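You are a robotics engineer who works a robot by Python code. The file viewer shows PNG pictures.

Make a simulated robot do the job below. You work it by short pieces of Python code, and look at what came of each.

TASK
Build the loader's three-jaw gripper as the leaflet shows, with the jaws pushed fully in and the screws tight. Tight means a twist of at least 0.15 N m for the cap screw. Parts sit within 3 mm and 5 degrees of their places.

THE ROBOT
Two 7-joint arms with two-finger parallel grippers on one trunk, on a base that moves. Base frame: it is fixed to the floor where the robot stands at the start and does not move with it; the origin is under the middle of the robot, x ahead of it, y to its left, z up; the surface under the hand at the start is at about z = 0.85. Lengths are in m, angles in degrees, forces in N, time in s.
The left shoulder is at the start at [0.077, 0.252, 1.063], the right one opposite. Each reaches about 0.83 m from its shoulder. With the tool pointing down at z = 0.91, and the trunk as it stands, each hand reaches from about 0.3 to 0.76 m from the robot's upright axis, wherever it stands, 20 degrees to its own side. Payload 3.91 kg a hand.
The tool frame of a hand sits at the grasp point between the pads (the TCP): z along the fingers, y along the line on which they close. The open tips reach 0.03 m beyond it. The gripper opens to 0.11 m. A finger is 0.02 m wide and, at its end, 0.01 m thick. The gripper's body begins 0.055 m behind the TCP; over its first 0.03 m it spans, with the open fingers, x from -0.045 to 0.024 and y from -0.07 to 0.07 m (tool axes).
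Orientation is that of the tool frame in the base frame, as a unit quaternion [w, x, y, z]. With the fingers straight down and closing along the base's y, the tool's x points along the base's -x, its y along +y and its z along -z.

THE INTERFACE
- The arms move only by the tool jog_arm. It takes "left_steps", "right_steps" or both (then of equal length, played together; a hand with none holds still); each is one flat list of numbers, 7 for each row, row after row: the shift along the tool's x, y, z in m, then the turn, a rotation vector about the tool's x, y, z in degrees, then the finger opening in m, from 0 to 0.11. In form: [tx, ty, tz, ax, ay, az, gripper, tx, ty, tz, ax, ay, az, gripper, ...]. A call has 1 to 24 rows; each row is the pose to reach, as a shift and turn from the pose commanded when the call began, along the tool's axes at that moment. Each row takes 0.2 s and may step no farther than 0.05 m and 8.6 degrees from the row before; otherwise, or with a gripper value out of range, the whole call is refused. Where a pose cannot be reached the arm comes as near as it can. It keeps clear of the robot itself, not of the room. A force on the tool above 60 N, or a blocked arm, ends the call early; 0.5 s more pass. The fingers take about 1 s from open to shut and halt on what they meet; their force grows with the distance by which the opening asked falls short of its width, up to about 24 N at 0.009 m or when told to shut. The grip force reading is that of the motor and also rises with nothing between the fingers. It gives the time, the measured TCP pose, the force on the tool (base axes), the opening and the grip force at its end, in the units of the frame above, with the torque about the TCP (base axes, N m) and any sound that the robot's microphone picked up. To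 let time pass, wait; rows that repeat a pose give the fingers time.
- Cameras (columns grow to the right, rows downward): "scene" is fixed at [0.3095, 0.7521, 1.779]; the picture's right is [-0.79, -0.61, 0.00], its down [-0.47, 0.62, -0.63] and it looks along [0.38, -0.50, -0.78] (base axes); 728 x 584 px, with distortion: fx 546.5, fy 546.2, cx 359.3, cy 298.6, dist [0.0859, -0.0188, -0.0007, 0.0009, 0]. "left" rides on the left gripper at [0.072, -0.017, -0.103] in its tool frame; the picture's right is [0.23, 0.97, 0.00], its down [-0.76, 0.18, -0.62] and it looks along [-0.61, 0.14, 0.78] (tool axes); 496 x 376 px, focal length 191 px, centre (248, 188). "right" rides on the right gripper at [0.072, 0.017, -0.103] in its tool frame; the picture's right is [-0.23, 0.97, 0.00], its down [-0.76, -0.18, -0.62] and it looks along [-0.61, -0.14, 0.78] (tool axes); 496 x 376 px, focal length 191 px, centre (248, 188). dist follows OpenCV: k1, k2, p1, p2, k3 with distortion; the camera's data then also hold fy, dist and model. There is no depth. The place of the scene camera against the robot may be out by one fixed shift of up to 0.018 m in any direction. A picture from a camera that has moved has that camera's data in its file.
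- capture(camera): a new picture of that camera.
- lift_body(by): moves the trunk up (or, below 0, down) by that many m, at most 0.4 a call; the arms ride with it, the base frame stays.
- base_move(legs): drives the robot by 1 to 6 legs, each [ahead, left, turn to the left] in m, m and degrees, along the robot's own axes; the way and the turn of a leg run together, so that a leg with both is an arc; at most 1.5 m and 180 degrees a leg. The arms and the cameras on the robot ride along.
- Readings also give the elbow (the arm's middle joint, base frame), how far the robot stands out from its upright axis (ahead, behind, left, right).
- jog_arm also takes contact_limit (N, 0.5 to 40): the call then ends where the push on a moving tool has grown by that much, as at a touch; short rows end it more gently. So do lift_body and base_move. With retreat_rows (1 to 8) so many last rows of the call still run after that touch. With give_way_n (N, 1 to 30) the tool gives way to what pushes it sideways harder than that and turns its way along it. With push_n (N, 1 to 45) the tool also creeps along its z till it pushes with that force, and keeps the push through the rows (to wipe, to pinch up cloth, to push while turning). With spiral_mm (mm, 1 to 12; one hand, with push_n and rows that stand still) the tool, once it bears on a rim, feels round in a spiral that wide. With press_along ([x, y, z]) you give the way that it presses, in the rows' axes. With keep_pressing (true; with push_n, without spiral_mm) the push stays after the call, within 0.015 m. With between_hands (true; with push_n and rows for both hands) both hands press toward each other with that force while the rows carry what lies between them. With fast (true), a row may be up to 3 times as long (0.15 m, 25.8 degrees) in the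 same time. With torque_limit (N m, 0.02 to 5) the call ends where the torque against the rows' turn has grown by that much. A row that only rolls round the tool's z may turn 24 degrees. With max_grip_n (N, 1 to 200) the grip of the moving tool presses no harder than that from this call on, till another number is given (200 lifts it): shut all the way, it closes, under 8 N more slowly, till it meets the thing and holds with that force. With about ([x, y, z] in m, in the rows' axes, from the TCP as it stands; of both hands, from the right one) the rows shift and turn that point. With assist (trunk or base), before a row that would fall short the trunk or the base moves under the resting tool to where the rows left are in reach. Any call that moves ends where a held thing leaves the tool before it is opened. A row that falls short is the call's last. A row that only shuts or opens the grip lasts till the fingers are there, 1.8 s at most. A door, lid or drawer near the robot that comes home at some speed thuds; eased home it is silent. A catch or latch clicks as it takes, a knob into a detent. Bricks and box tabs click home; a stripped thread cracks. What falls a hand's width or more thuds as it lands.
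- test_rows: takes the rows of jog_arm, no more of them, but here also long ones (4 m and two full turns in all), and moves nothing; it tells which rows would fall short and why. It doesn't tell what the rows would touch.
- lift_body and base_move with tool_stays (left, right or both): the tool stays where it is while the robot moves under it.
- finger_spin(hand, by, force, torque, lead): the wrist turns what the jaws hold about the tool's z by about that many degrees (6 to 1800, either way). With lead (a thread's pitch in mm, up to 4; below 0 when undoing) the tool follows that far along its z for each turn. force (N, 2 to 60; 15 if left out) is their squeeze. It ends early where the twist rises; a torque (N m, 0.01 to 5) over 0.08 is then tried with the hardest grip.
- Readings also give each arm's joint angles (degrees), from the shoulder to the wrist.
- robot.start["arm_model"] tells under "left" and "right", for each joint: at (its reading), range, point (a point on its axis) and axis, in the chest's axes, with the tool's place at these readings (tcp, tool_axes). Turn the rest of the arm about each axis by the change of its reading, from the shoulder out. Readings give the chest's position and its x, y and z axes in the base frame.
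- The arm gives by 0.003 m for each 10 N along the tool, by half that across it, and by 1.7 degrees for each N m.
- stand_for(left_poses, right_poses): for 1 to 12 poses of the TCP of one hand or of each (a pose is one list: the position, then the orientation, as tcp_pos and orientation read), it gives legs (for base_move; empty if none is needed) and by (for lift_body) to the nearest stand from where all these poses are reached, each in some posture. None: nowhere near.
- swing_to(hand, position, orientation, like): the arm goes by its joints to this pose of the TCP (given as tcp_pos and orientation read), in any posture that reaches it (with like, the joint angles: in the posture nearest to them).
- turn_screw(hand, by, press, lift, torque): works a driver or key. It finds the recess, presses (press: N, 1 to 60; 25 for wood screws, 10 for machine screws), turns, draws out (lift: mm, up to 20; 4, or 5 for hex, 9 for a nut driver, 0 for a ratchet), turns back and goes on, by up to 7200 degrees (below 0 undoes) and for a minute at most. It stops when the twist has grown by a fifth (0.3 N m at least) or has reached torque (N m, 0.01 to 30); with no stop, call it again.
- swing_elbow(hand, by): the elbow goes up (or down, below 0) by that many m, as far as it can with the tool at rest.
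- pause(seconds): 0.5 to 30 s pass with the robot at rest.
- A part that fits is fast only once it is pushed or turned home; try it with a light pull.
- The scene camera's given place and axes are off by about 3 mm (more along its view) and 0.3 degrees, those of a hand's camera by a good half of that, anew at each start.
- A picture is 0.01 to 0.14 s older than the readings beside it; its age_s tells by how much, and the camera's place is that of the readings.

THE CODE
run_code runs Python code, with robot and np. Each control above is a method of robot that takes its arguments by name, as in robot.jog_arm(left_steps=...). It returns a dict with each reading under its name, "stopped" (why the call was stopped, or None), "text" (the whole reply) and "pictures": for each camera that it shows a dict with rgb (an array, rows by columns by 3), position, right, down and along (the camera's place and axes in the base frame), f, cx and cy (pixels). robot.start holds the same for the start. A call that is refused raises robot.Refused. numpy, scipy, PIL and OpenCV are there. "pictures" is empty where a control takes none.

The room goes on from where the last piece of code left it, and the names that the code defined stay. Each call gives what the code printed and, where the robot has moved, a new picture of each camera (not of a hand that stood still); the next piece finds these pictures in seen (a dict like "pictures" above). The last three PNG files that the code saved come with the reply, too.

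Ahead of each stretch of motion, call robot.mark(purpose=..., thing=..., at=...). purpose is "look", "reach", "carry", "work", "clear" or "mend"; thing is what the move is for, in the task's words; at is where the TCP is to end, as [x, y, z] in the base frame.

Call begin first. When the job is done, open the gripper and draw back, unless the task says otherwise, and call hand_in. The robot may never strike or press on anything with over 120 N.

Request:
begin()

```text
The code runs in /workdir/runs/start0.
t: 0.0
left_tcp_pos: [0.3369, 0.1422, 1.1774]
left_orientation: [0.0, 0.001, 1.0, 0.0]
left_wrist_force: [0.3, 0.4, 0.6]
left_wrist_torque: [0.03, 0.02, 0.0]
left_finger_gap: 0.1099
left_finger_force: 0.1
left_joint angles: [151.6, 33.5, -65.4, 110.6, 131.3, -115.2, 92.5]
left_elbow: [0.3265, 0.4142, 1.2172]
right_tcp_pos: [0.3968, -0.1707, 1.181]
right_orientation: [0.0, 0.0, 1.0, -0.001]
right_wrist_force: [0.6, -0.7, 0.4]
right_wrist_torque: [-0.02, 0.02, -0.02]
right_finger_gap: 0.1098
right_finger_force: 0.1
right_joint angles: [155.2, 37.0, -75.7, 101.8, -53.9, 115.2, -103.4]
right_elbow: [0.3098, -0.4299, 1.2258]
trunk travel left (down, up): [-0.326, 0.188]
robot x, y, heading: [-0.0004, -0.0014, -0.0]
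stands out: [0.442, 0.311, 0.486, 0.501]
chest position: [0.0594, -0.0001, 1.074]
chest axes: [[0.8462, 0.0, -0.5328], [0.0, 1.0, 0.0], [0.5328, 0.0, 0.8462]]
at 0 s; pictures: scene, right, left
```

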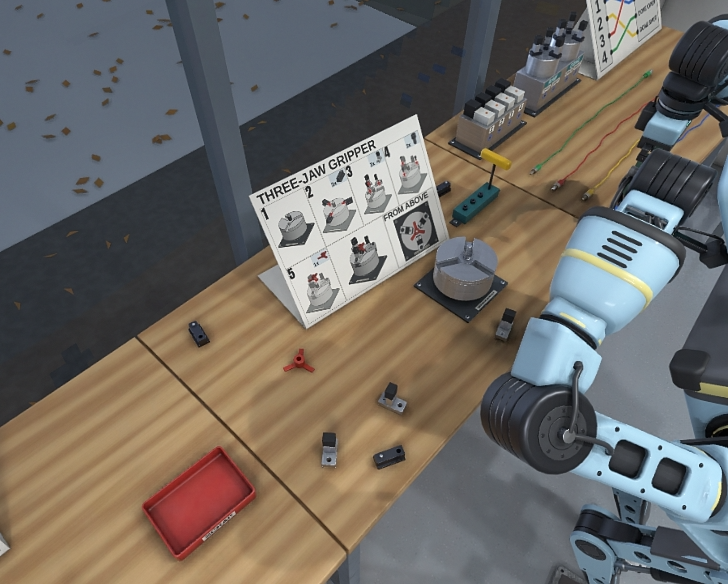

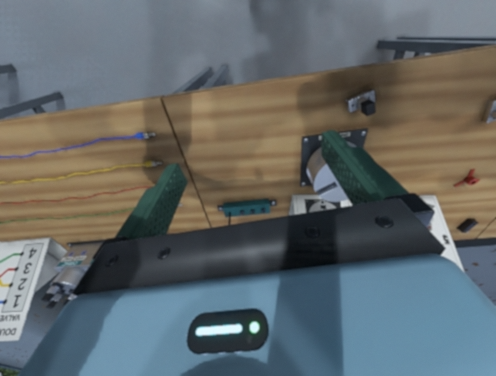

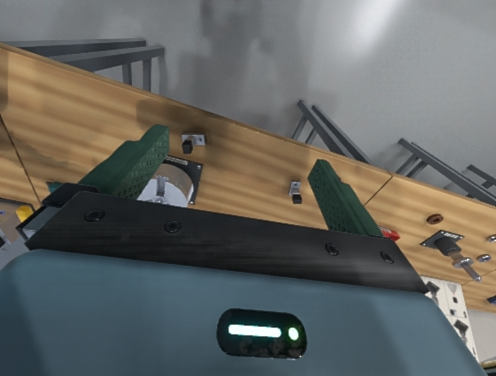

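```python
from PIL import Image
import cv2, json
print(robot.start.keys())
P=robot.start['pictures']
for k,v in P.items():
    print(k,{a:(b if a!='rgb' else b.shape) for a,b in v.items()})
def crop(img,x0,y0,x1,y1,s,name):
    c=img[y0:y1,x0:x1]
    c=cv2.resize(c,None,fx=s,fy=s,interpolation=cv2.INTER_CUBIC)
    Image.fromarray(c).save(name)
sc=P['scene']['rgb']
crop(sc,240,105,460,335,5,'leaf.png')
crop(sc,400,130,540,350,5,'body.png')
crop(sc,170,300,430,490,4,'parts.png')
print(robot.start['arm_model'])
```

```text
dict_keys(['stopped', 'text', 't', 'left_tcp_pos', 'left_orientation', 'left_wrist_force', 'left_wrist_torque', 'left_finger_gap', 'left_finger_force', 'left_joint angles', 'left_elbow', 'right_tcp_pos', 'right_orientation', 'right_wrist_force', 'right_wrist_torque', 'right_finger_gap', 'right_finger_force', 'right_joint angles', 'right_elbow', 'trunk travel left (down, up)', 'robot x, y, heading', 'stands out', 'chest position', 'chest axes', 'pictures', 'arm_model'])
scene {'position': array([0.3095, 0.7521, 1.779 ]), 'right': array([-0.7933, -0.6089,  0.    ]), 'down': array([-0.4732,  0.6165, -0.6292]), 'along': array([ 0.3831, -0.4992, -0.7772]), 'f': 546.5, 'cx': 359.3, 'cy': 298.6, 'fy': 546.2, 'dist': array([ 0.0859, -0.0188, -0.0007,  0.0009,  0.    ]), 'model': 'radial', 'age_s': 0.05, 'rgb': (584, 728, 3)}
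right {'position': array([ 0.3255, -0.1548,  1.2845]), 'right': array([2.281e-01, 9.737e-01, 3.000e-04]), 'down': array([ 0.7617, -0.1786,  0.6228]), 'along': array([ 0.6064, -0.1418, -0.7824]), 'f': 191.3, 'cx': 248.0, 'cy': 188.0, 'age_s': 0.04, 'rgb': (376, 496, 3)}
left {'position': array([0.2628, 0.1262, 1.2801]), 'right': array([-0.2274,  0.9738, -0.0019]), 'down': array([0.7609, 0.179 , 0.6237]), 'along': array([ 0.6076,  0.1403, -0.7817]), 'f': 191.3, 'cx': 248.0, 'cy': 188.0, 'age_s': 0.026, 'rgb': (376, 496, 3)}
{'left': {'at': [151.58, 33.48, -65.38, 110.62, 131.34, -115.17, 92.46], 'range': [[-66.0, 170.0], [-23.0, 147.0], [-147.0, 147.0], [2.0, 144.0], [-164.0, 164.0], [-115.0, 115.0], [-172.0, 172.0]], 'point': [[0.02, 0.182, 0.0], [0.02, 0.252, 0.0], [0.0596, 0.3071, 0.0732], [0.1483, 0.4128, 0.2633], [0.1326, 0.3314, 0.3241], [0.0784, 0.1426, 0.3951], [0.1077, 0.1426, 0.3486]], 'axis': [[0.0, -1.0, 0.0], [-0.8795, 0.0, 0.4759], [-0.397, -0.5516, -0.7336], [0.9089, -0.3475, -0.2305], [0.2594, 0.9039, -0.34], [-0.8455, 0.0425, -0.5322], [-0.5327, 0.0008, 0.8463]], 'slides': [False, False, False, False, False, False, False], 'tcp': [0.1796, 0.1425, 0.2343], 'tool_axes': [[-0.8463, -0.0004, -0.5327], [0.0001, 1.0, -0.0008], [0.5327, -0.0008, -0.8463]]}, 'right': {'at': [155.19, 37.01, -75.66, 101.81, -53.92, 115.16, -103.4], 'range': [[-66.0, 170.0], [-23.0, 147.0], [-147.0, 147.0], [2.0, 144.0], [-164.0, 164.0], [-115.0, 115.0], [-172.0, 172.0]], 'point': [[0.02, -0.182, 0.0], [0.02, -0.252, 0.0], [0.0535, -0.3121, 0.0724], [0.1321, -0.4291, 0.2602], [0.1372, -0.3555, 0.3318], [0.127, -0.1716, 0.4302], [0.1563, -0.1716, 0.3837]], 'axis': [[0.0, -1.0, 0.0], [0.9077, 0.0, -0.4196], [0.335, -0.602, 0.7249], [-0.942, -0.1977, 0.2712], [-0.0491, 0.8805, 0.4715],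 [-0.8231, 0.2317, -0.5184], [0.5329, -0.0001, -0.8462]], 'slides': [False, False, False, False, False, False, False], 'tcp': [0.2282, -0.1716, 0.2695], 'tool_axes': [[-0.8462, 0.0, -0.5329], [0.0, 1.0, -0.0001], [0.5329, -0.0001, -0.8462]]}}
at 0 s; pictures: leaf.png, body.png, parts.png
```

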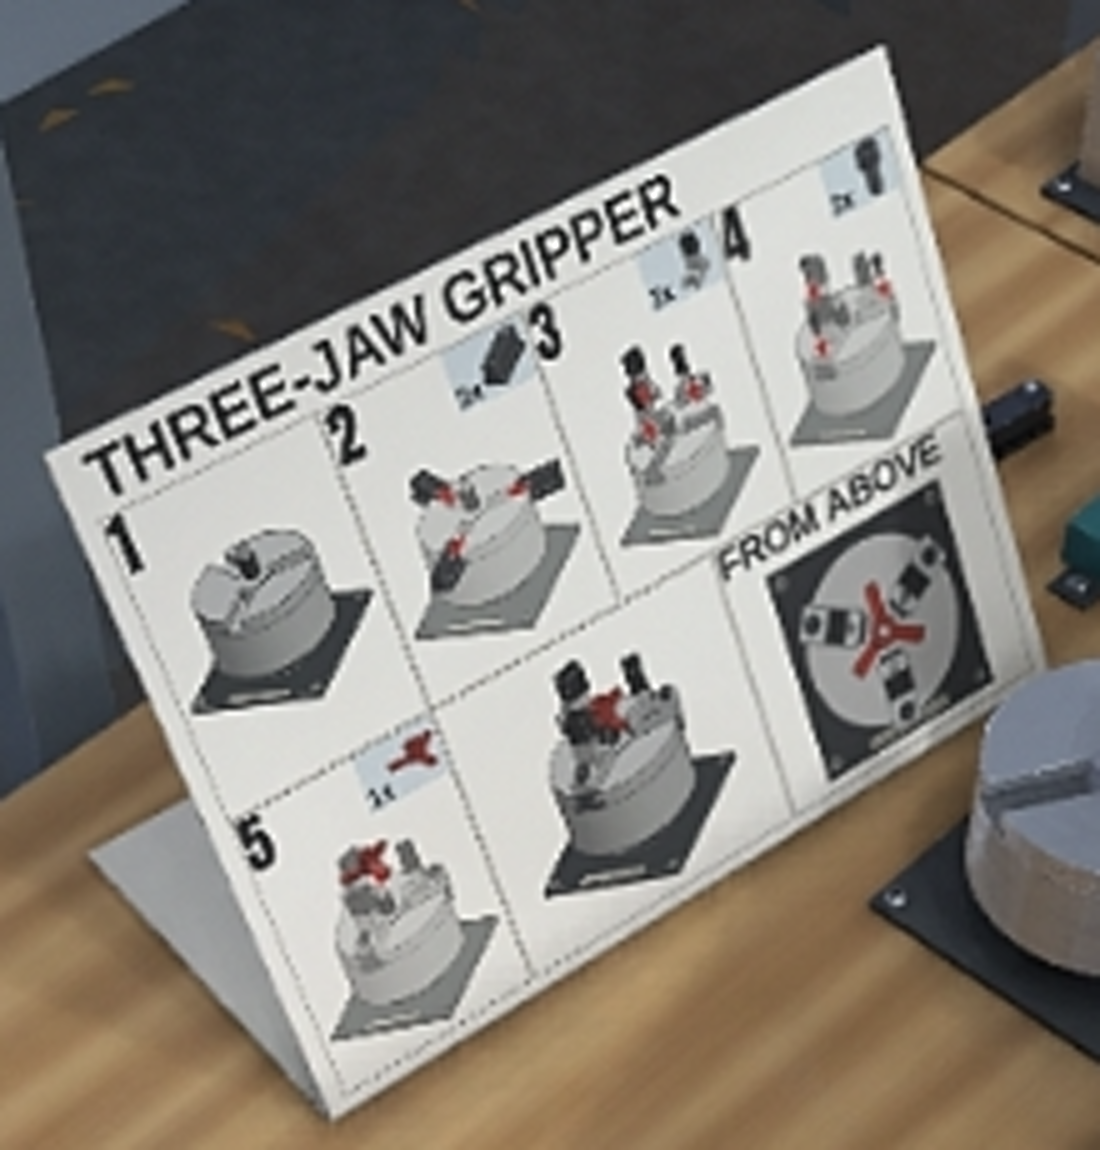

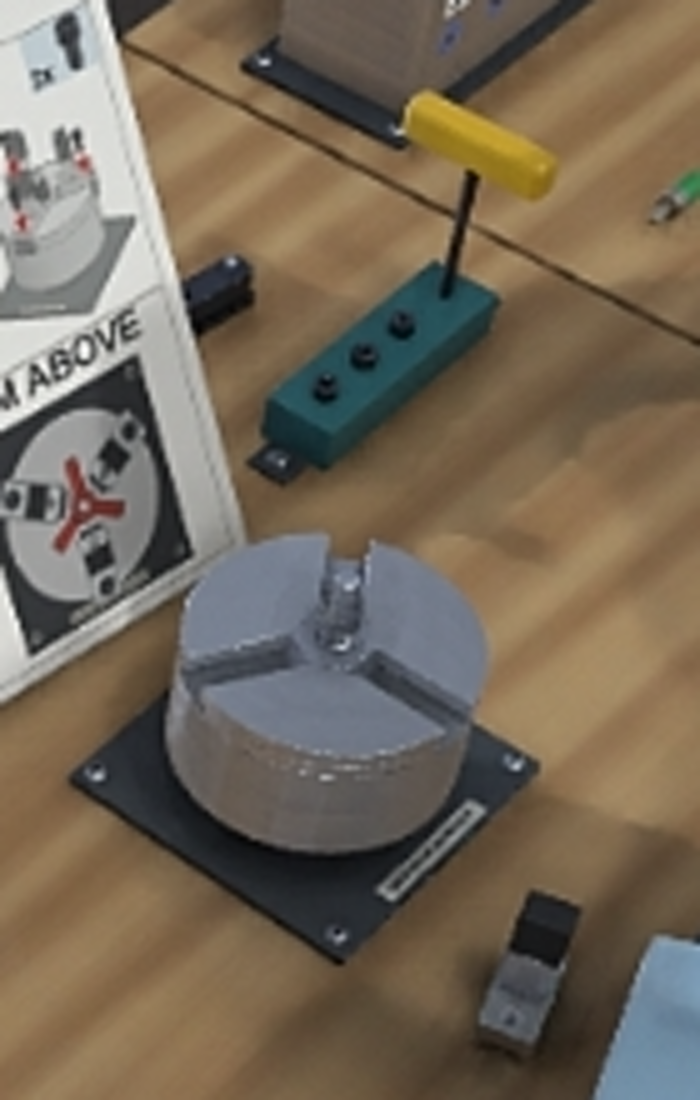

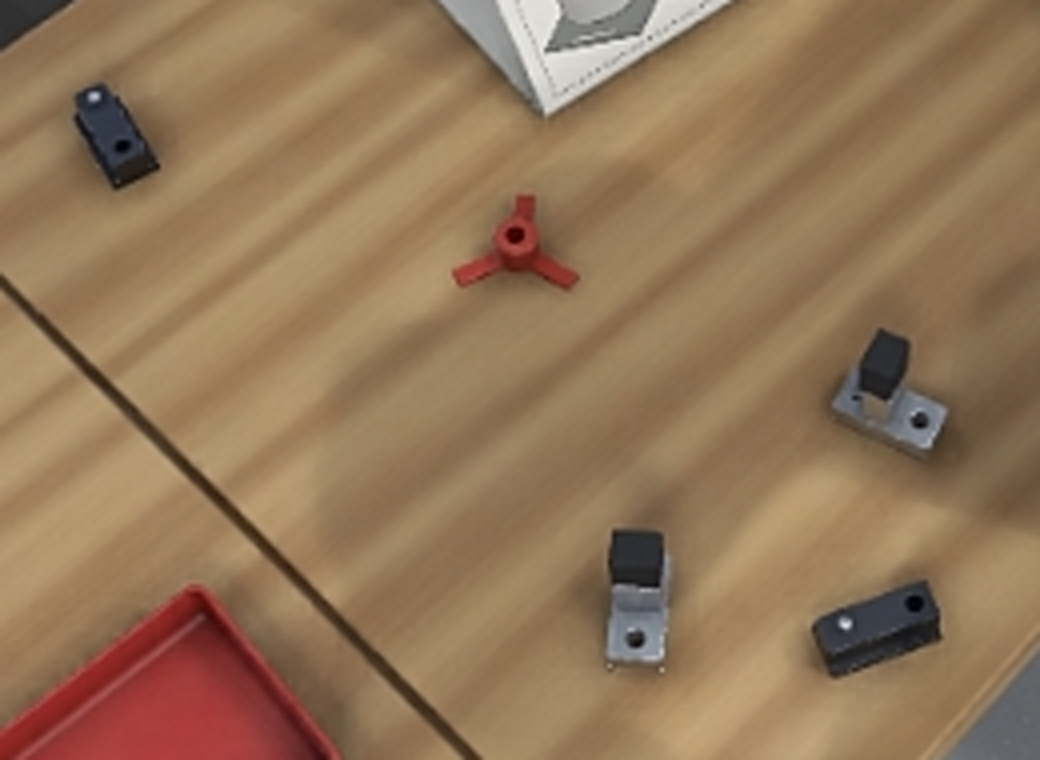

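```python
from scipy.spatial.transform import Rotation as Rot
def ray(cam,u,v):
    if 'dist' in cam:
        K=np.array([[cam['f'],0,cam['cx']],[0,cam.get('fy',cam['f']),cam['cy']],[0,0,1]])
        p=cv2.undistortPoints(np.array([[[u,v]]],float),K,np.array(cam['dist']))[0,0]
    else:
        p=np.array([(u-cam['cx'])/cam['f'],(v-cam['cy'])/cam['f']])
    d=np.array(cam['right'])*p[0]+np.array(cam['down'])*p[1]+np.array(cam['along'])
    return np.array(cam['position']),d/np.linalg.norm(d)
def onz(cam,u,v,z):
    o,d=ray(cam,u,v); return o+d*(z-o[2])/d[2]
def proj(cam,X):
    X=np.atleast_2d(np.array(X,float))-np.array(cam['position'])
    x=X@np.array(cam['right']);y=X@np.array(cam['down']);z=X@np.array(cam['along'])
    x=x/z;y=y/z
    if 'dist' in cam:
        k1,k2,p1,p2,k3=cam['dist'];r2=x*x+y*y
        s=1+k1*r2+k2*r2*r2+k3*r2**3
        x,y=x*s+2*p1*x*y+p2*(r2+2*x*x), y*s+p1*(r2+2*y*y)+2*p2*x*y
    return np.stack([cam['f']*x+cam['cx'],cam.get('fy',cam['f'])*y+cam['cy']],-1)
def tri(obs):
    A=np.zeros((3,3));b=np.zeros(3)
    for cam,u,v in obs:
        o,d=ray(cam,u,v);M=np.eye(3)-np.outer(d,d);A+=M;b+=M@o
    X=np.linalg.solve(A,b)
    return X,[np.round(proj(c,X)[0]-[u,v],2) for c,u,v in obs]
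def ortho(cam,x0,x1,y0,y1,z,res=0.0005):
    # top view: up = +x, left = +y
    xs=np.arange(x1,x0,-res);ys=np.arange(y1,y0,-res)
    XX,YY=np.meshgrid(xs,ys,indexing='ij')
    uv=proj(cam,np.stack([XX.ravel(),YY.ravel(),np.full(XX.size,z)],-1)).reshape(XX.shape+(2,)).astype(np.float32)
    return cv2.remap(cam['rgb'],uv[...,0],uv[...,1],cv2.INTER_CUBIC)
S0=P['scene']
np.set_printoptions(precision=4,suppress=True,linewidth=160)
for n,(u,v,z) in dict(jawA=(199,334,.86),star=(299,362,.855),f1=(393,403,.86),f2=(329,455,.86),jawB=(389,456,.86),f3=(505,328,.86),jawC=(443,189,.86),body=(467,258,.91),c1=(414,285.5,.855),c2=(468,322,.855),c3=(508,283,.855),s1=(465,207,.875),s2=(473,201,.875),s3=(480,195,.875),key=(490,189,.87),leafL=(306,328,.85),leafR=(450,240,.85)).items():
    print(n,onz(S0,u,v,z))
im=ortho(S0,0.25,0.85,-0.3,0.7,0.85,0.001)
Image.fromarray(im).save('top.png')
crop(P['right']['rgb'],200,80,496,260,4,'r.png')
crop(P['left']['rgb'],30,100,420,260,3,'l.png')
```

```text
jawA [0.9656 0.4351 0.86  ]
star [0.7613 0.3601 0.855 ]
f1 [0.5597 0.3227 0.86  ]
f2 [0.5903 0.4732 0.86  ]
jawB [0.5062 0.4108 0.86  ]
f3 [0.4769 0.041  0.86  ]
jawC [ 0.8125 -0.2559  0.86  ]
body [ 0.6217 -0.038   0.91  ]
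c1 [0.6916 0.0552 0.855 ]
c2 [0.5459 0.0701 0.855 ]
c3 [ 0.5311 -0.0767  0.855 ]
s1 [ 0.7256 -0.2146  0.875 ]
s2 [ 0.7213 -0.2453  0.875 ]
s3 [ 0.7189 -0.2751  0.875 ]
key [ 0.7126 -0.3158  0.87  ]
leafL [0.8077 0.2863 0.85  ]
leafR [ 0.7054 -0.119   0.85  ]
at 0 s; pictures: top.png, r.png, l.png
```

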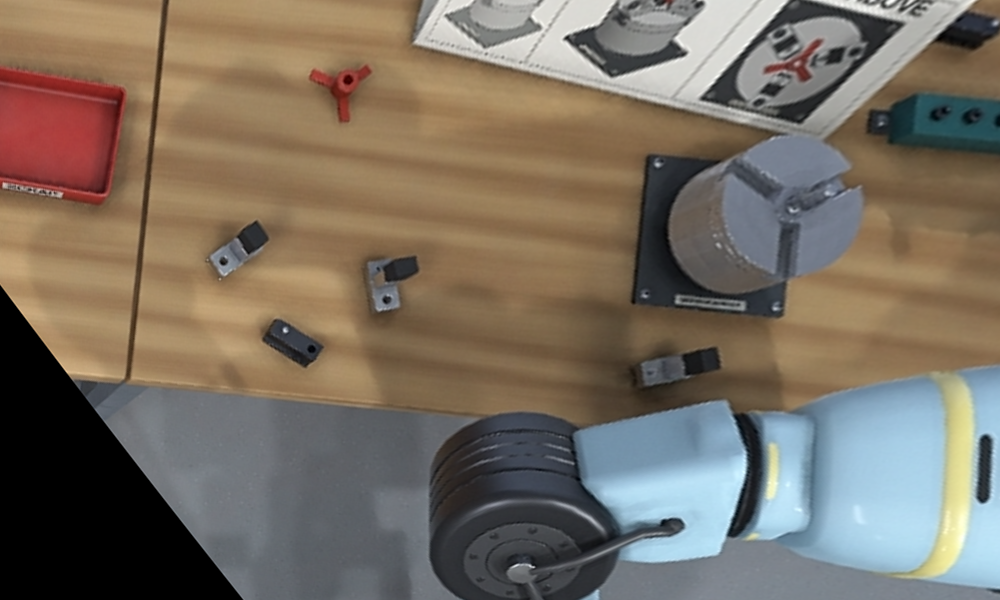

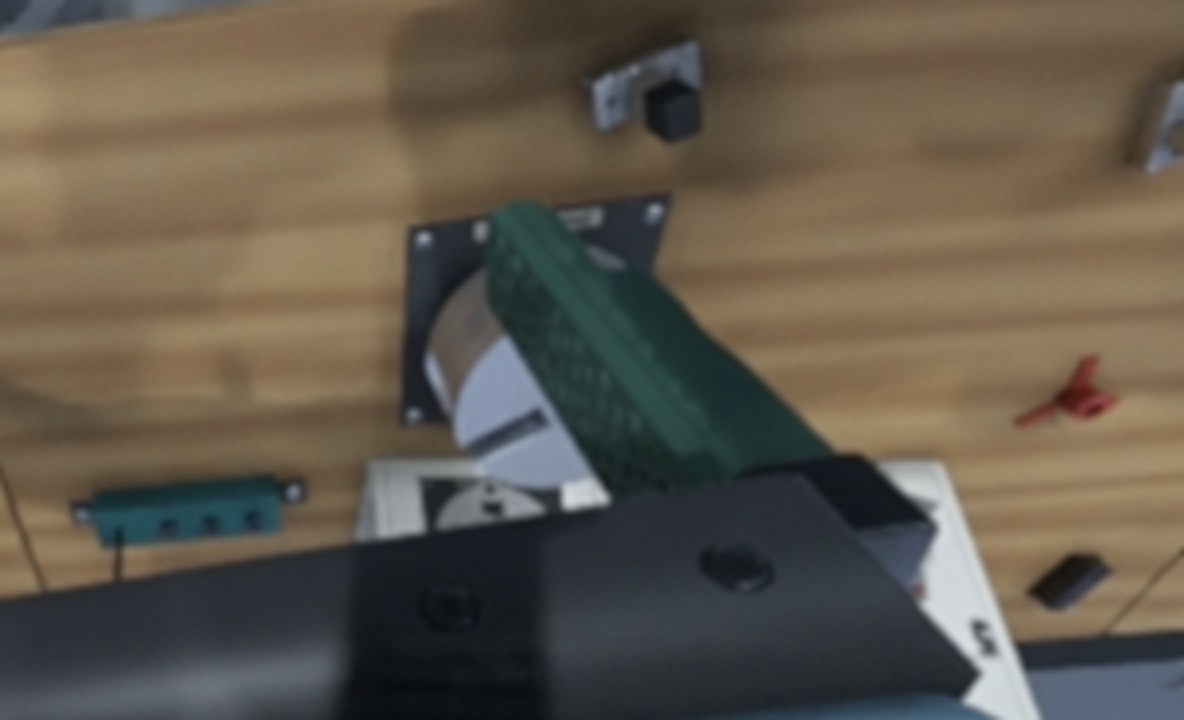

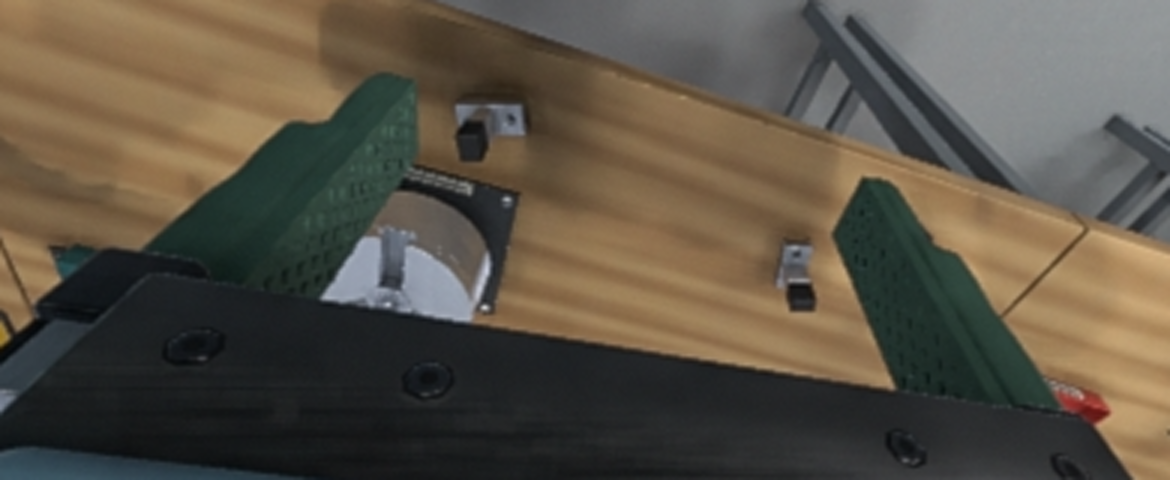

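```python
def cap(name,n=1):
    ims=[]
    for i in range(n):
        r=robot.capture(camera=name)
        c=r['pictures'][name]; ims.append(c['rgb'].astype(np.float32))
    c=dict(c); c['rgbf']=np.mean(ims,0); c['rgb']=np.clip(c['rgbf']+.5,0,255).astype(np.uint8)
    return c
S0=cap('scene',8); R0=cap('right',6); L0=cap('left',6)
sc=S0['rgb']
src=np.float32([[249.4,195.8],[416.8,113.6],[450,239],[306.5,328.6]])
dst=np.float32([[0,0],[1400,0],[1400,990],[0,990]])
H=cv2.getPerspectiveTransform(src,dst)
w=cv2.warpPerspective(sc,H,(1400,990),flags=cv2.INTER_LANCZOS4)
Image.fromarray(w).save('leaf.png')
def crop(img,x0,y0,x1,y1,s,name=None,gamma=1.0):
    c=img[y0:y1,x0:x1].astype(np.float32)
    c=255*(c/255)**gamma
    c=cv2.resize(c,None,fx=s,fy=s,interpolation=cv2.INTER_LANCZOS4)
    c=np.clip(c,0,255).astype(np.uint8)
    if name: Image.fromarray(c).save(name)
    return c
crop(S0['rgbf'],410,225,515,330,10,'body.png',0.8)
tiles=[crop(S0['rgbf'],u-20,v-20,u+20,v+20,10,None,0.7) for u,v in [(199,334),(389,456),(443,189),(393,398),(329,449),(505,325)]]
Image.fromarray(np.vstack([np.hstack(tiles[:3]),np.hstack(tiles[3:])])).save('parts.png')
```

```text
at 0 s; pictures: leaf.png, body.png, parts.png
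```

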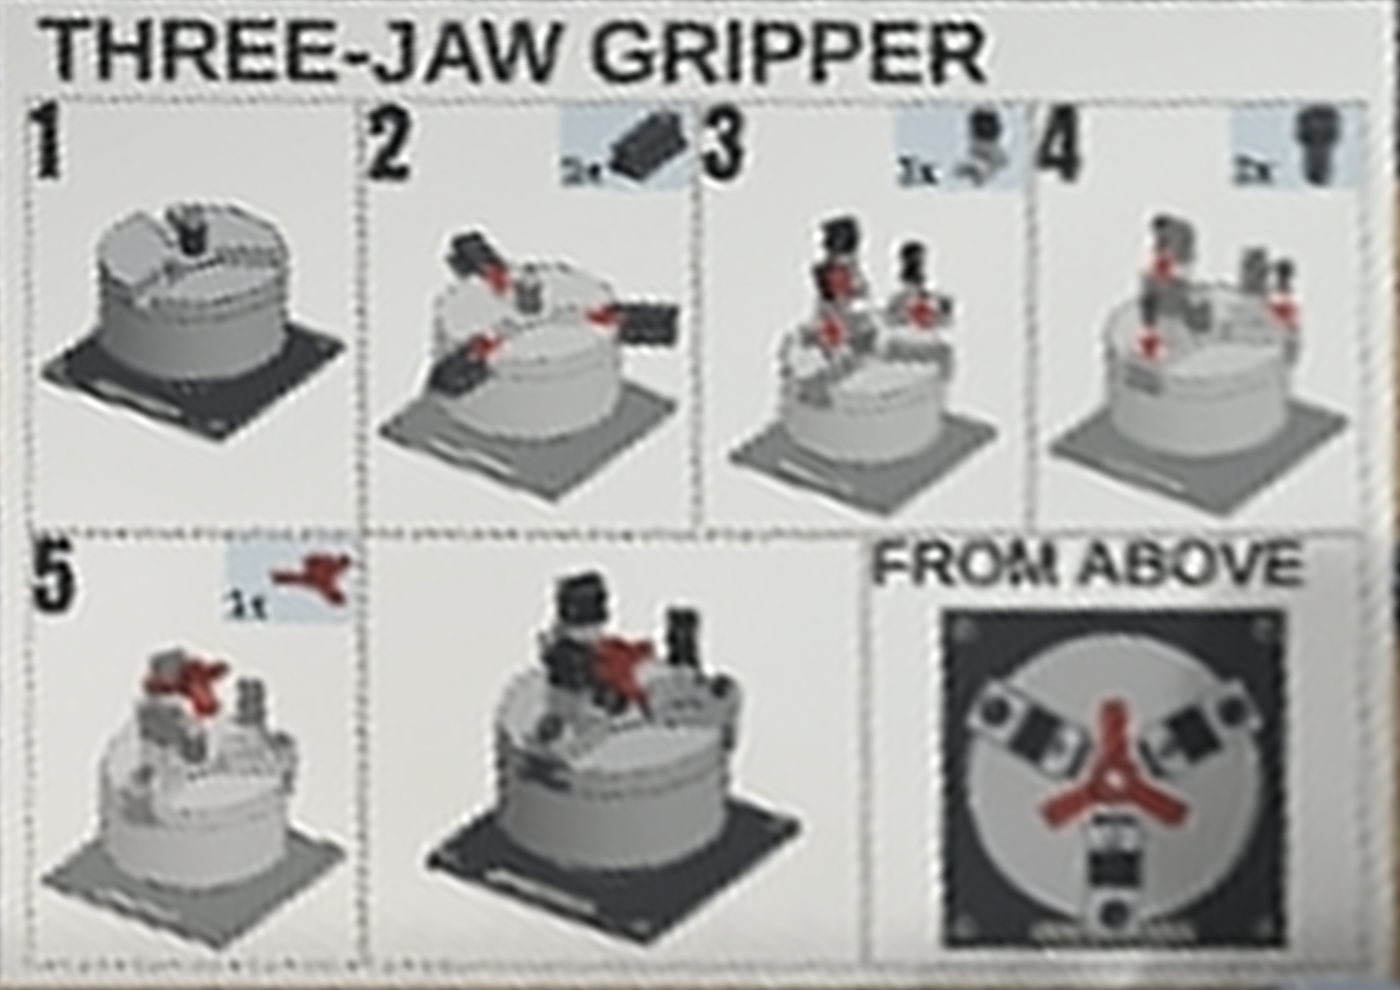

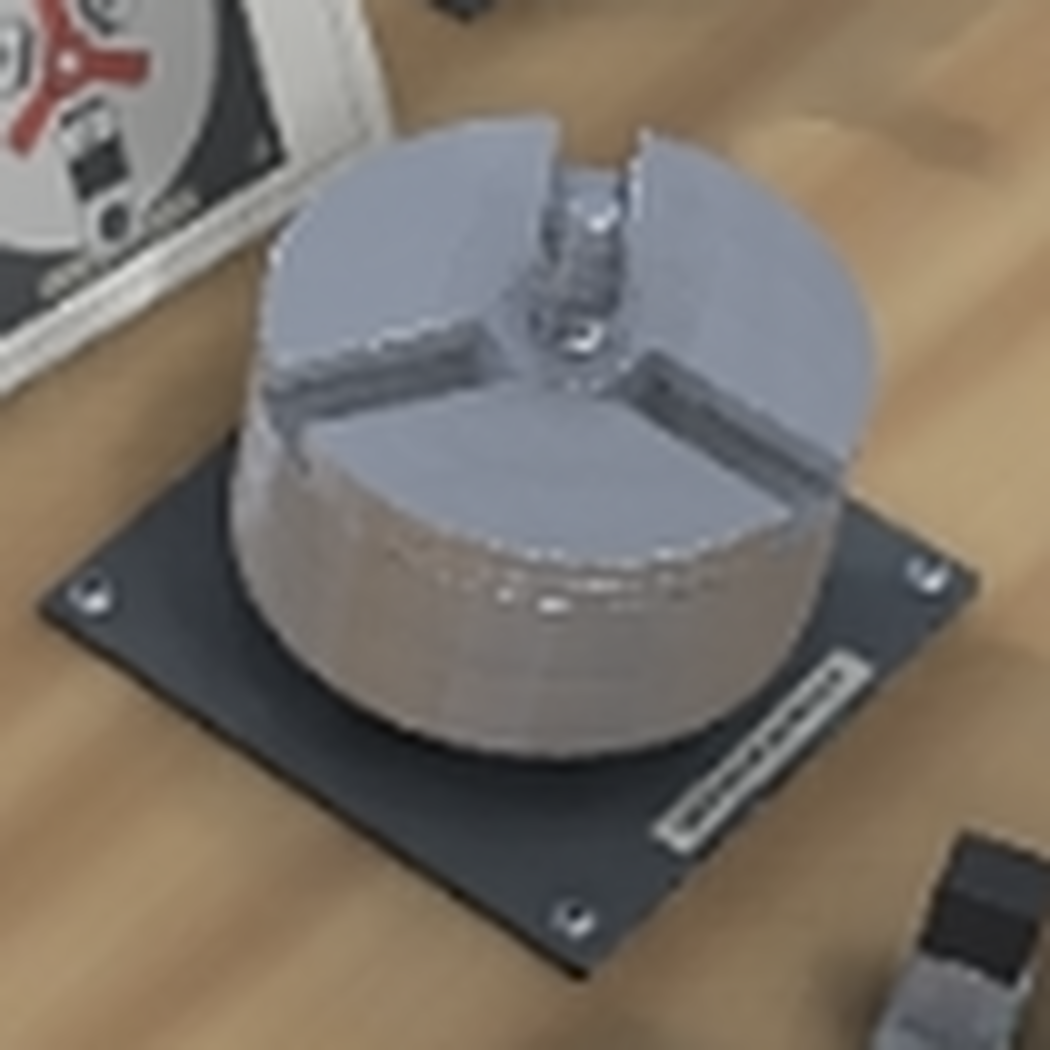

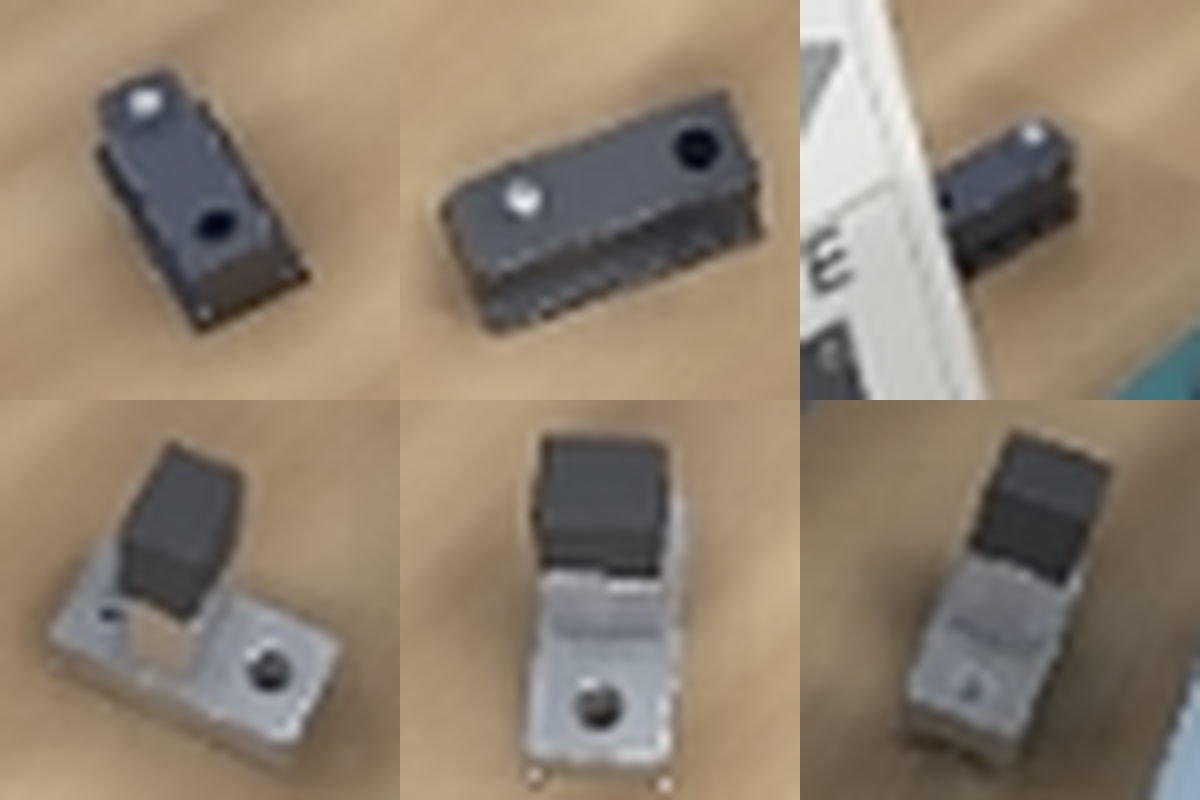

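```python
def zoom(cam,x0,y0,x1,y1,s,name=None,gamma=0.8,segs=None,pts=None,grid=10):
    img=cam.get('rgbf',cam['rgb'])
    x0=max(0,int(x0));y0=max(0,int(y0));x1=min(img.shape[1],int(x1));y1=min(img.shape[0],int(y1))
    c=crop(img,x0,y0,x1,y1,s,None,gamma).copy()
    T=lambda p:(int(round(((p[0]-x0+.5)*s-.5)*16)),int(round(((p[1]-y0+.5)*s-.5)*16)))
    if grid:
        for u in range((x0//grid+1)*grid,x1,grid):
            X=int((u-x0+.5)*s); cv2.line(c,(X,0),(X,8),(255,255,0),1); cv2.putText(c,str(u),(X-12,20),0,.4,(255,255,0),1)
            for v in range((y0//grid+1)*grid,y1,grid):
                cv2.circle(c,(X,int((v-y0+.5)*s)),1,(255,255,0),-1)
        for v in range((y0//grid+1)*grid,y1,grid):
            Y=int((v-y0+.5)*s); cv2.line(c,(0,Y),(8,Y),(255,255,0),1); cv2.putText(c,str(v),(10,Y+4),0,.4,(255,255,0),1)
    if segs is not None:
        for sg in segs:
            uv=proj(cam,sg)
            for a,b in zip(uv[:-1],uv[1:]):
                if np.abs(a).max()<3000 and np.abs(b).max()<3000: cv2.line(c,T(a),T(b),(0,255,0),1,cv2.LINE_AA,4)
    if pts is not None:
        for p in proj(cam,pts): cv2.circle(c,T(p),40,(255,0,255),1,cv2.LINE_AA,4)
    if name: Image.fromarray(c).save(name)
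    return c
zoom(R0,290,85,400,205,9,'r.png')
zoom(L0,130,120,320,215,7,'l.png')
zoom(R0,205,180,300,230,12,'r2.png')
```

```text
at 0 s; pictures: r.png, l.png, r2.png
```

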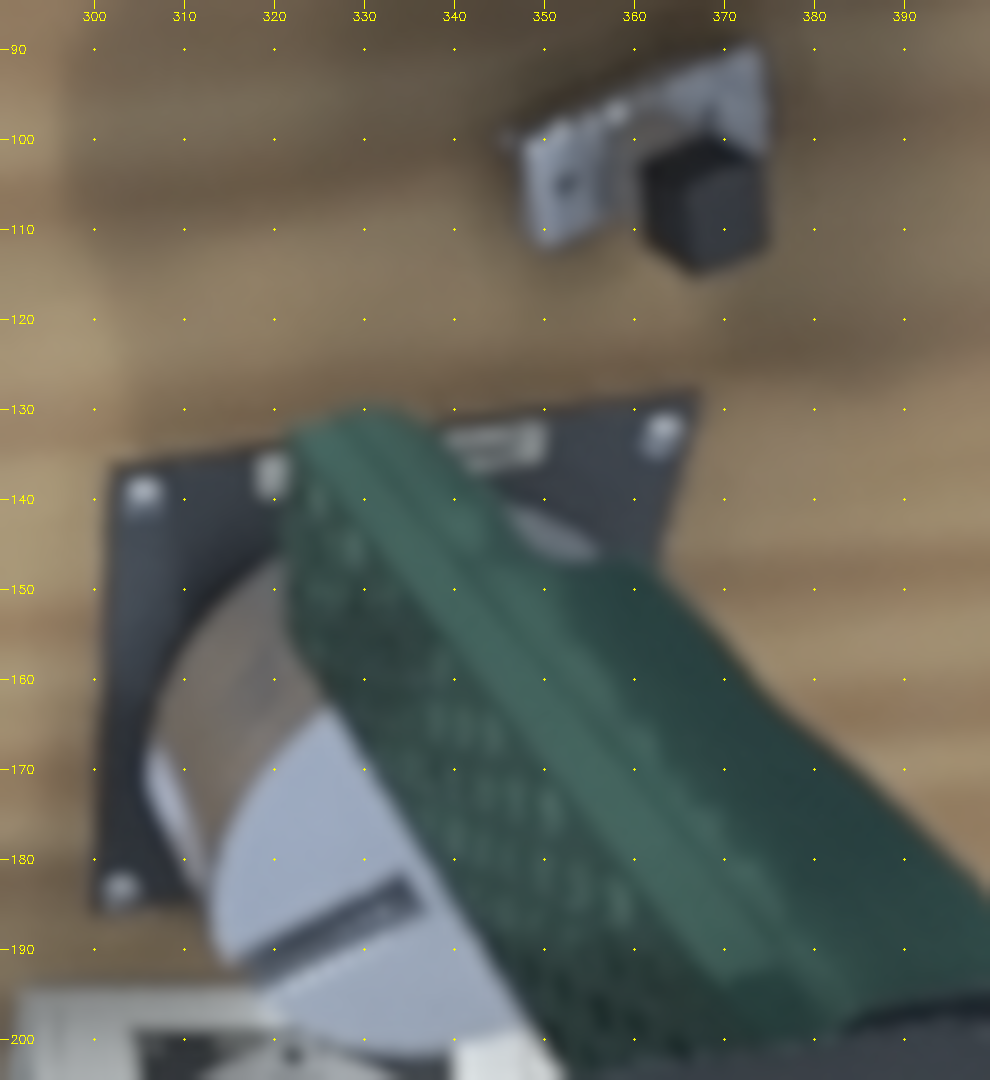

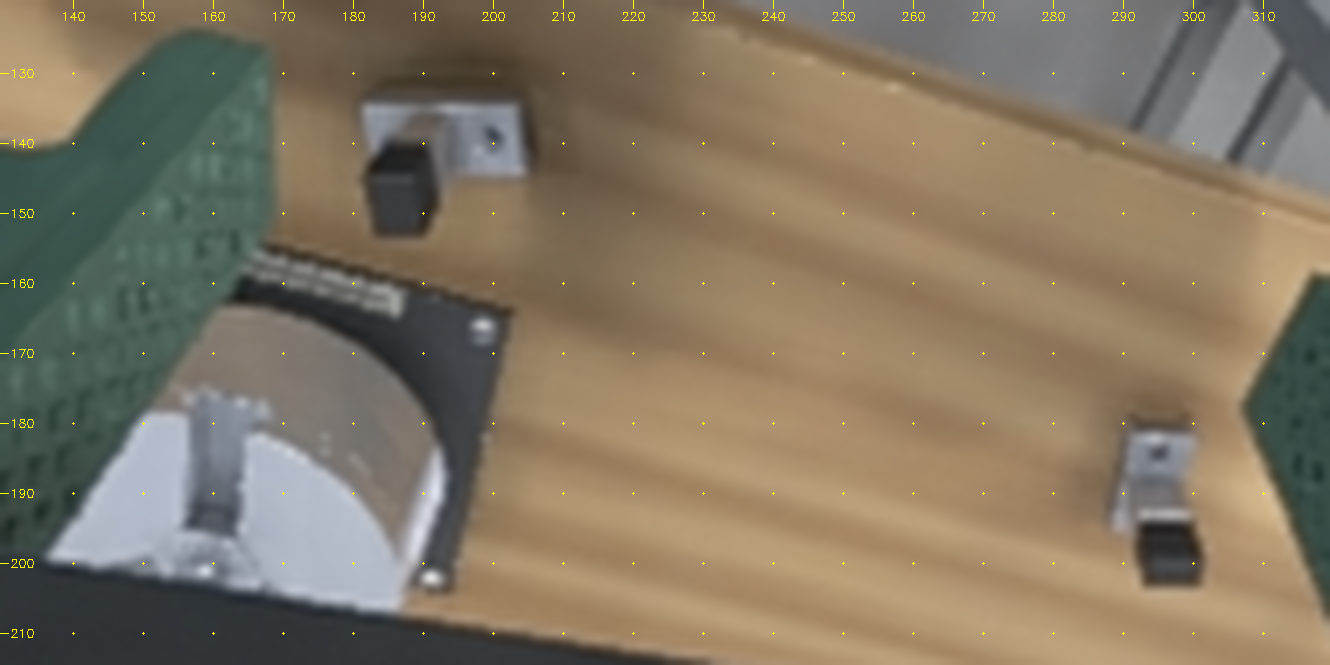

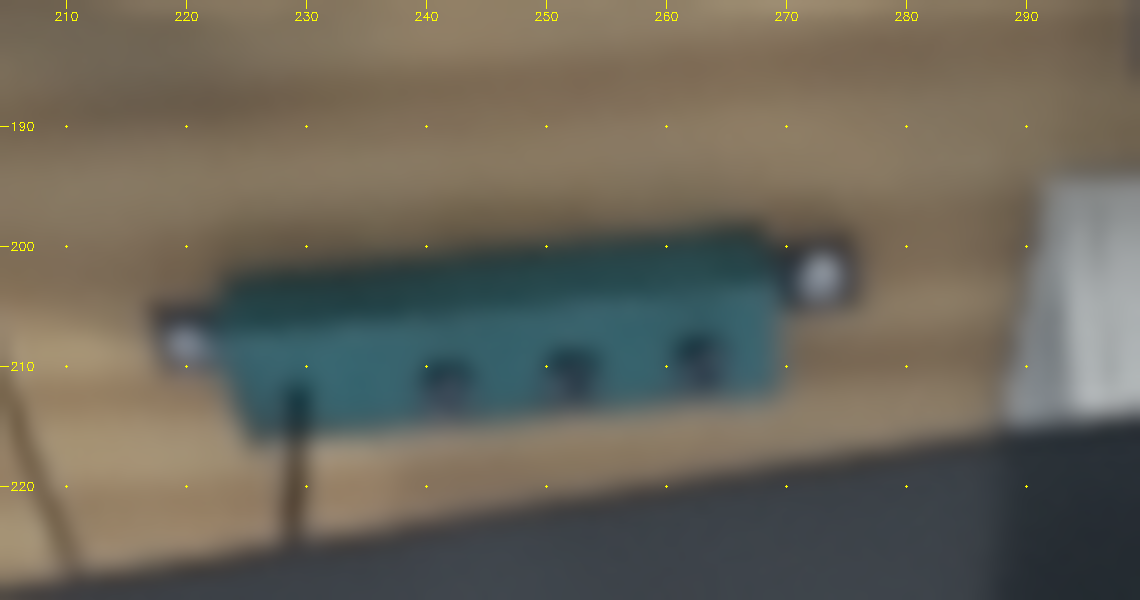

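```python
def Rdown(yaw):
    # fingers down; yaw = heading (deg) of the tool's -x (the way that the camera looks)
    a=np.radians(yaw); f=np.array([np.cos(a),np.sin(a),0]); x=-f; z=np.array([0,0,-1.]); y=np.cross(z,x)
    return np.stack([x,y,z],1)
def quat(R):
    q=Rot.from_matrix(R).as_quat(); return [q[3],q[0],q[1],q[2]]
def Rq(q): return Rot.from_quat([q[1],q[2],q[3],q[0]]).as_matrix()
def pose(p,yaw): return [float(a) for a in list(p)+quat(Rdown(yaw))]
print(quat(Rdown(0)))
for nm,kw in dict(A=dict(left_poses=[pose([.9656,.435,.885],-10)]),A2=dict(left_poses=[pose([.9656,.435,.885],170)]),C=dict(right_poses=[pose([.8125,-.256,.885],-90)]),C2=dict(right_poses=[pose([.8125,-.256,.885],90)]),star=dict(left_poses=[pose([.761,.36,.885],0)]),
   B=dict(left_poses=[pose([.506,.411,.885],50),pose([.52,0,.95],-5)]),key=dict(right_poses=[pose([.71,-.31,1.0],0),pose([.71,-.31,1.08],0)])).items():
    r=robot.stand_for(**kw); print(nm,r['text'])
zoom(S0,435,135,525,235,10,'hold.png')
```

```text
[np.float64(0.0), np.float64(-0.0), np.float64(1.0), np.float64(0.0)]
A legs: [[0.3, 0.15, 0.0], [0.0, 0.0, -15.0]]
by: 0.0
A2 legs: [[0.3, 0.15, 0.0], [0.0, 0.0, -15.0]]
by: 0.0
C legs: [[0.225, 0.0, 0.0]]
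by: 0.0
C2 legs: [[0.225, 0.0, 0.0]]
by: 0.0
star legs: [[0.225, 0.0, 0.0]]
by: 0.0
B legs: []
by: 0.0
key legs: [[0.15, -0.075, 0.0]]
by: 0.1
at 0 s; pictures: scene, hold.png
```

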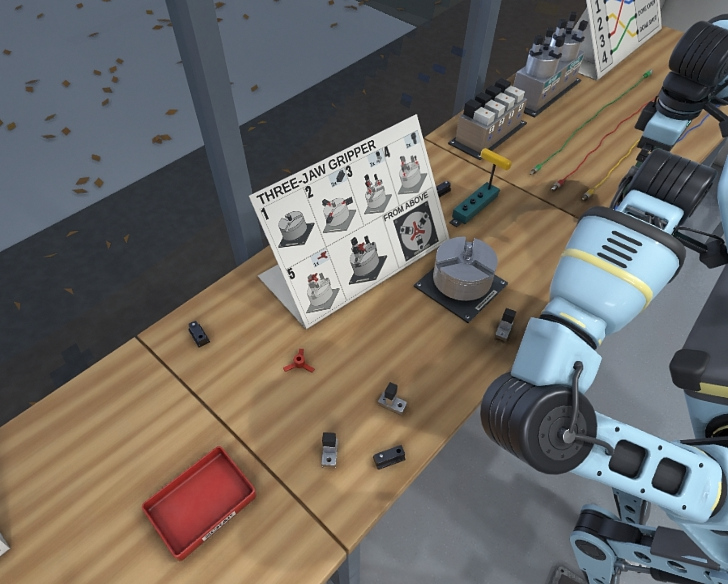

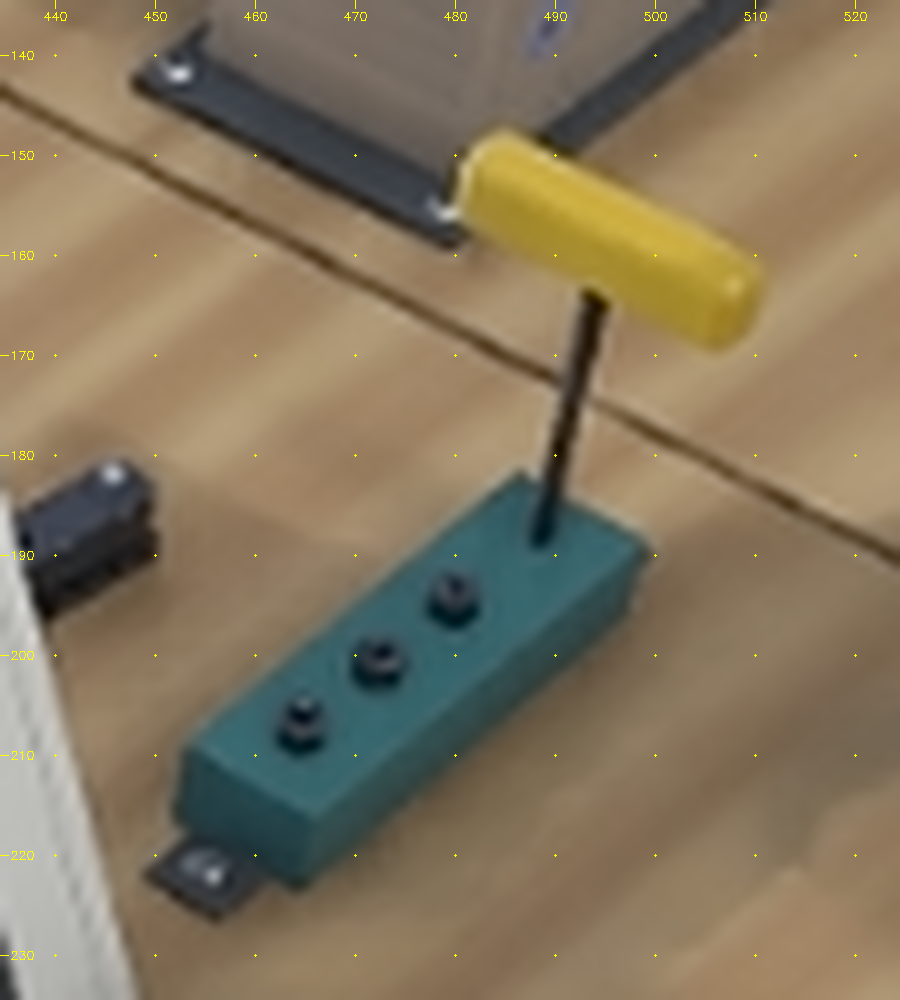

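```python
from scipy.optimize import least_squares
# common points: scene,right,left
CP={'scNL':dict(s=(467.1,316.3),r=(363.0,132.6),l=(198.4,166.6)),
    'scNR':dict(s=(502.3,282.0),r=(305.4,139.3)),
    'scFL':dict(s=(418.7,284.2),l=(191.0,202.1)),
    'cNL':dict(s=(467.8,322.0),r=(367.5,127.6),l=(202.8,163.7)),
    'hsc':dict(s=(455.2,221.2),r=(272.9,202.3)),
    'keyfoot':dict(s=(488.5,188.6),r=(229.2,212.6)),
    'f1hole':dict(s=(399.3,404.7),l=(295.0,184.3)),
    'f3hole':dict(s=(501.6,333.5),l=(199.9,139.2)),
    'star':dict(s=(298.3,358.2),r=(475.5,181.2))}
cams=dict(s=S0,r=R0,l=L0)
for k,v in CP.items():
    print(k,tri([(cams[c],*uv) for c,uv in v.items()]))
def shifted(cam,t,w=(0,0,0)):
    c=dict(cam); c['position']=np.array(cam['position'])+t; R=Rot.from_rotvec(w).as_matrix()
    for a in ('right','down','along'): c[a]=R@np.array(cam[a])
    return c
names=list(CP)
def res(x):
    cs=dict(s=shifted(S0,x[0:3],x[3:6]),r=shifted(R0,x[6:9],x[9:12]),l=shifted(L0,x[12:15],x[15:18]))
    r=[]
    for i,k in enumerate(names):
        X=x[18+3*i:21+3*i]
        for c,uv in CP[k].items(): r+=list((proj(cs[c],X)[0]-uv)/(0.4 if k!='star' else 1))
    X=x[18:].reshape(-1,3)
    r+=[(X[0,2]-X[1,2])/.0005,(X[0,2]-X[2,2])/.0005,(X[6,2]-X[7,2])/.0005]
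    r+=list(x[0:3]/.009)+list(x[3:6]/.004)+list(x[6:9]/.0012)+list(x[9:12]/.003)+list(x[12:15]/.0012)+list(x[15:18]/.003)
    return np.array(r)
x0=np.concatenate([np.zeros(18)]+[tri([(cams[c],*uv) for c,uv in CP[k].items()])[0] for k in names])
s=least_squares(res,x0); print(s.x[:18].reshape(-1,3)); print(dict(zip(names,s.x[18:].reshape(-1,3)))); print(np.round(s.fun,1))
sceneT=s.x[:6].copy()
AM=robot.start['arm_model']
def fk(hand,q,chest_p,chest_R,full=False):
    m=AM[hand]; T=np.eye(4); pts=[]
    for i in range(7):
        a=np.array(m['axis'][i]);a=a/np.linalg.norm(a);p=np.array(m['point'][i])
        pts.append(T[:3,:3]@p+T[:3,3])
        R=Rot.from_rotvec(a*np.radians(q[i]-m['at'][i])).as_matrix()
        Ti=np.eye(4);Ti[:3,:3]=R;Ti[:3,3]=p-R@p; T=T@Ti
    p=T[:3,:3]@np.array(m['tcp'])+T[:3,3]; R=T[:3,:3]@np.array(m['tool_axes']).T
    if full: return chest_p+chest_R@p,chest_R@R,[chest_p+chest_R@a for a in pts]
    return chest_p+chest_R@p,chest_R@R
cp=np.array(robot.start['chest position']);cR=np.array(robot.start['chest axes']).T
print(fk('left',AM['left']['at'],cp,cR,True))
```

```text
scNL (array([0.5532, 0.0618, 0.8602]), [array([0.29, 0.02]), array([-0.6, -1. ]), array([0.23, 1.15])])
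scNR (array([ 0.5414, -0.0666,  0.8611]), [array([-0.1 , -0.19]), array([ 0.02, -0.22])])
scFL (array([0.6845, 0.0473, 0.8566]), [array([0.04, 0.13]), array([-0.09,  0.05])])
cNL (array([0.5448, 0.0717, 0.8568]), [array([0.44, 0.24]), array([-0.69, -1.02]), array([0.19, 1.4 ])])
hsc (array([ 0.7246, -0.1712,  0.8609]), [array([0.04, 0.03]), array([0.  , 0.01])])
keyfoot (array([ 0.7125, -0.3023,  0.883 ]), [array([-0.13, -0.86]), array([ 0.18, -0.72])])
f1hole (array([0.5451, 0.3221, 0.8656]), [array([0.5, 0.9]), array([-0.41,  0.55])])
f3hole (array([0.4746, 0.0584, 0.8596]), [array([0.31, 0.6 ]), array([-0.35,  0.45])])
star (array([0.7572, 0.3638, 0.8768]), [array([0.1 , 0.12]), array([0.01, 0.11])])
[[-0.0023  0.0006  0.003 ]
 [-0.0011  0.0013  0.0006]
 [-0.0011 -0.0001 -0.0003]
 [-0.0005  0.0024  0.0009]
 [ 0.0011  0.0001  0.0002]
 [-0.0001 -0.0029  0.0005]]
{'scNL': array([0.551 , 0.0614, 0.8633]), 'scNR': array([ 0.5382, -0.0676,  0.8633]), 'scFL': array([0.6806, 0.0491, 0.8633]), 'cNL': array([0.5427, 0.0712, 0.8597]), 'hsc': array([ 0.7212, -0.1716,  0.8631]), 'keyfoot': array([ 0.7088, -0.3018,  0.8856]), 'f1hole': array([0.5436, 0.3211, 0.8689]), 'f3hole': array([0.4716, 0.0609, 0.8688]), 'star': array([0.7548, 0.3626, 0.8766])}
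[-0.2 -0.4  0.2 -0.6 -0.2  0.2 -0.1  0.2 -0.1 -0.  -0.1 -0.4  0.3 -0.4 -0.   0.1 -0.2 -0.6 -0.2  0.8  0.4  1.  -0.2  1.3 -0.2 -0.6  0.2 -0.7 -0.2  0.2 -0.4
 -0.2  0.4 -0.3  0.4  0.2  0.2  0.4 -0.   0.5 -0.1 -0.   0.2 -0.3  0.1  0.3 -0.3  0.3  0.2 -0.9 -0.1 -0.2 -0.2  0.8  0.3  0.9  0.1  0.2 -0.  -1.   0.2]
(array([0.3362, 0.1424, 1.1766]), array([[-1.    , -0.0003, -0.0001],
       [-0.0004,  1.    , -0.0008],
       [ 0.0001, -0.0007, -1.    ]]), [array([0.0763, 0.1819, 1.0633]), array([0.0763, 0.2519, 1.0633]), array([0.1488, 0.307 , 1.1042]), array([0.3252, 0.4127, 1.2178]), array([0.3443, 0.3313, 1.2776]), array([0.3363, 0.1425, 1.3666]), array([0.3363, 0.1425, 1.3116])])
at 0 s; pictures: none, as the robot has not moved
```

```python
S=shifted(S0,sceneT[:3],sceneT[3:])
def ony(cam,u,v,y):
    o,d=ray(cam,u,v); return o+d*(y-o[1])/d[1]
for uv in [(600,530),(572,530),(690,370),(672,372),(560,575),(650,575),(700,420)]:
    print(uv,[ony(S,*uv,y) for y in (0.0,0.1,0.2)])
print('edge',onz(S,348,550,.855),onz(S,490,385,.855),onz(S,345,580,.8))
zoom(S,520,330,728,584,4,'a.png',0.7,grid=20)
zoom(L0,0,0,496,376,2,'l.png',0.7,grid=0)
print(onz(L0,300,100,0),onz(L0,165,47,0),onz(L0,145,40,0),onz(L0,400,140,0),onz(R0,225,65,0),onz(R0,210,67,0))
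for n,(u,v,z) in dict(Apin=(193.0,323.7,.877),Ahole=(200.1,336,.873),Bpin=(380.8,455.4,.877),Bhole=(398.1,450.5,.873),Cpin=(445.7,181.8,.877),Chole=(436.5,188.5,.873)).items(): print(n,onz(S,u,v,z))
```

```text
(600, 530) [array([0.0805, 0.    , 0.244 ]), array([0.1106, 0.1   , 0.4483]), array([0.1407, 0.2   , 0.6527])]
(572, 530) [array([0.1262, 0.    , 0.1446]), array([0.1503, 0.1   , 0.3621]), array([0.1743, 0.2   , 0.5797])]
(690, 370) [array([0.1683, 0.    , 0.9553]), array([0.1867, 0.1   , 1.0651]), array([0.2052, 0.2   , 1.175 ])]
(672, 372) [array([0.1867, 0.    , 0.9299]), array([0.2027, 0.1   , 1.0431]), array([0.2187, 0.2   , 1.1563])]
(560, 575) [array([ 0.0642,  0.    , -0.1913]), array([0.0964, 0.1   , 0.0709]), array([0.1287, 0.2   , 0.333 ])]
(650, 575) [array([-0.0677,  0.    ,  0.1884]), array([-0.0179,  0.1   ,  0.4001]), array([0.0319, 0.2   , 0.6119])]
(700, 420) [array([0.1042, 0.    , 0.8481]), array([0.1311, 0.1   , 0.9722]), array([0.1581, 0.2   , 1.0963])]
edge [0.4675 0.5708 0.855 ] [0.4337 0.1727 0.855 ] [0.4535 0.5975 0.8   ]
[0.4972 0.5125 0.    ] [ 0.4129 -0.3011  0.    ] [ 0.4061 -0.4033  0.    ] [0.5843 1.3102 0.    ] [ 0.4224 -0.3112  0.    ] [ 0.4121 -0.3975  0.    ]
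Apin [0.9808 0.43   0.877 ]
Ahole [0.9492 0.4407 0.873 ]
Bpin [0.5116 0.4234 0.877 ]
Bhole [0.4939 0.3964 0.873 ]
Cpin [ 0.8117 -0.2691  0.877 ]
Chole [ 0.8185 -0.2372  0.873 ]
at 0 s; pictures: a.png, l.png
```

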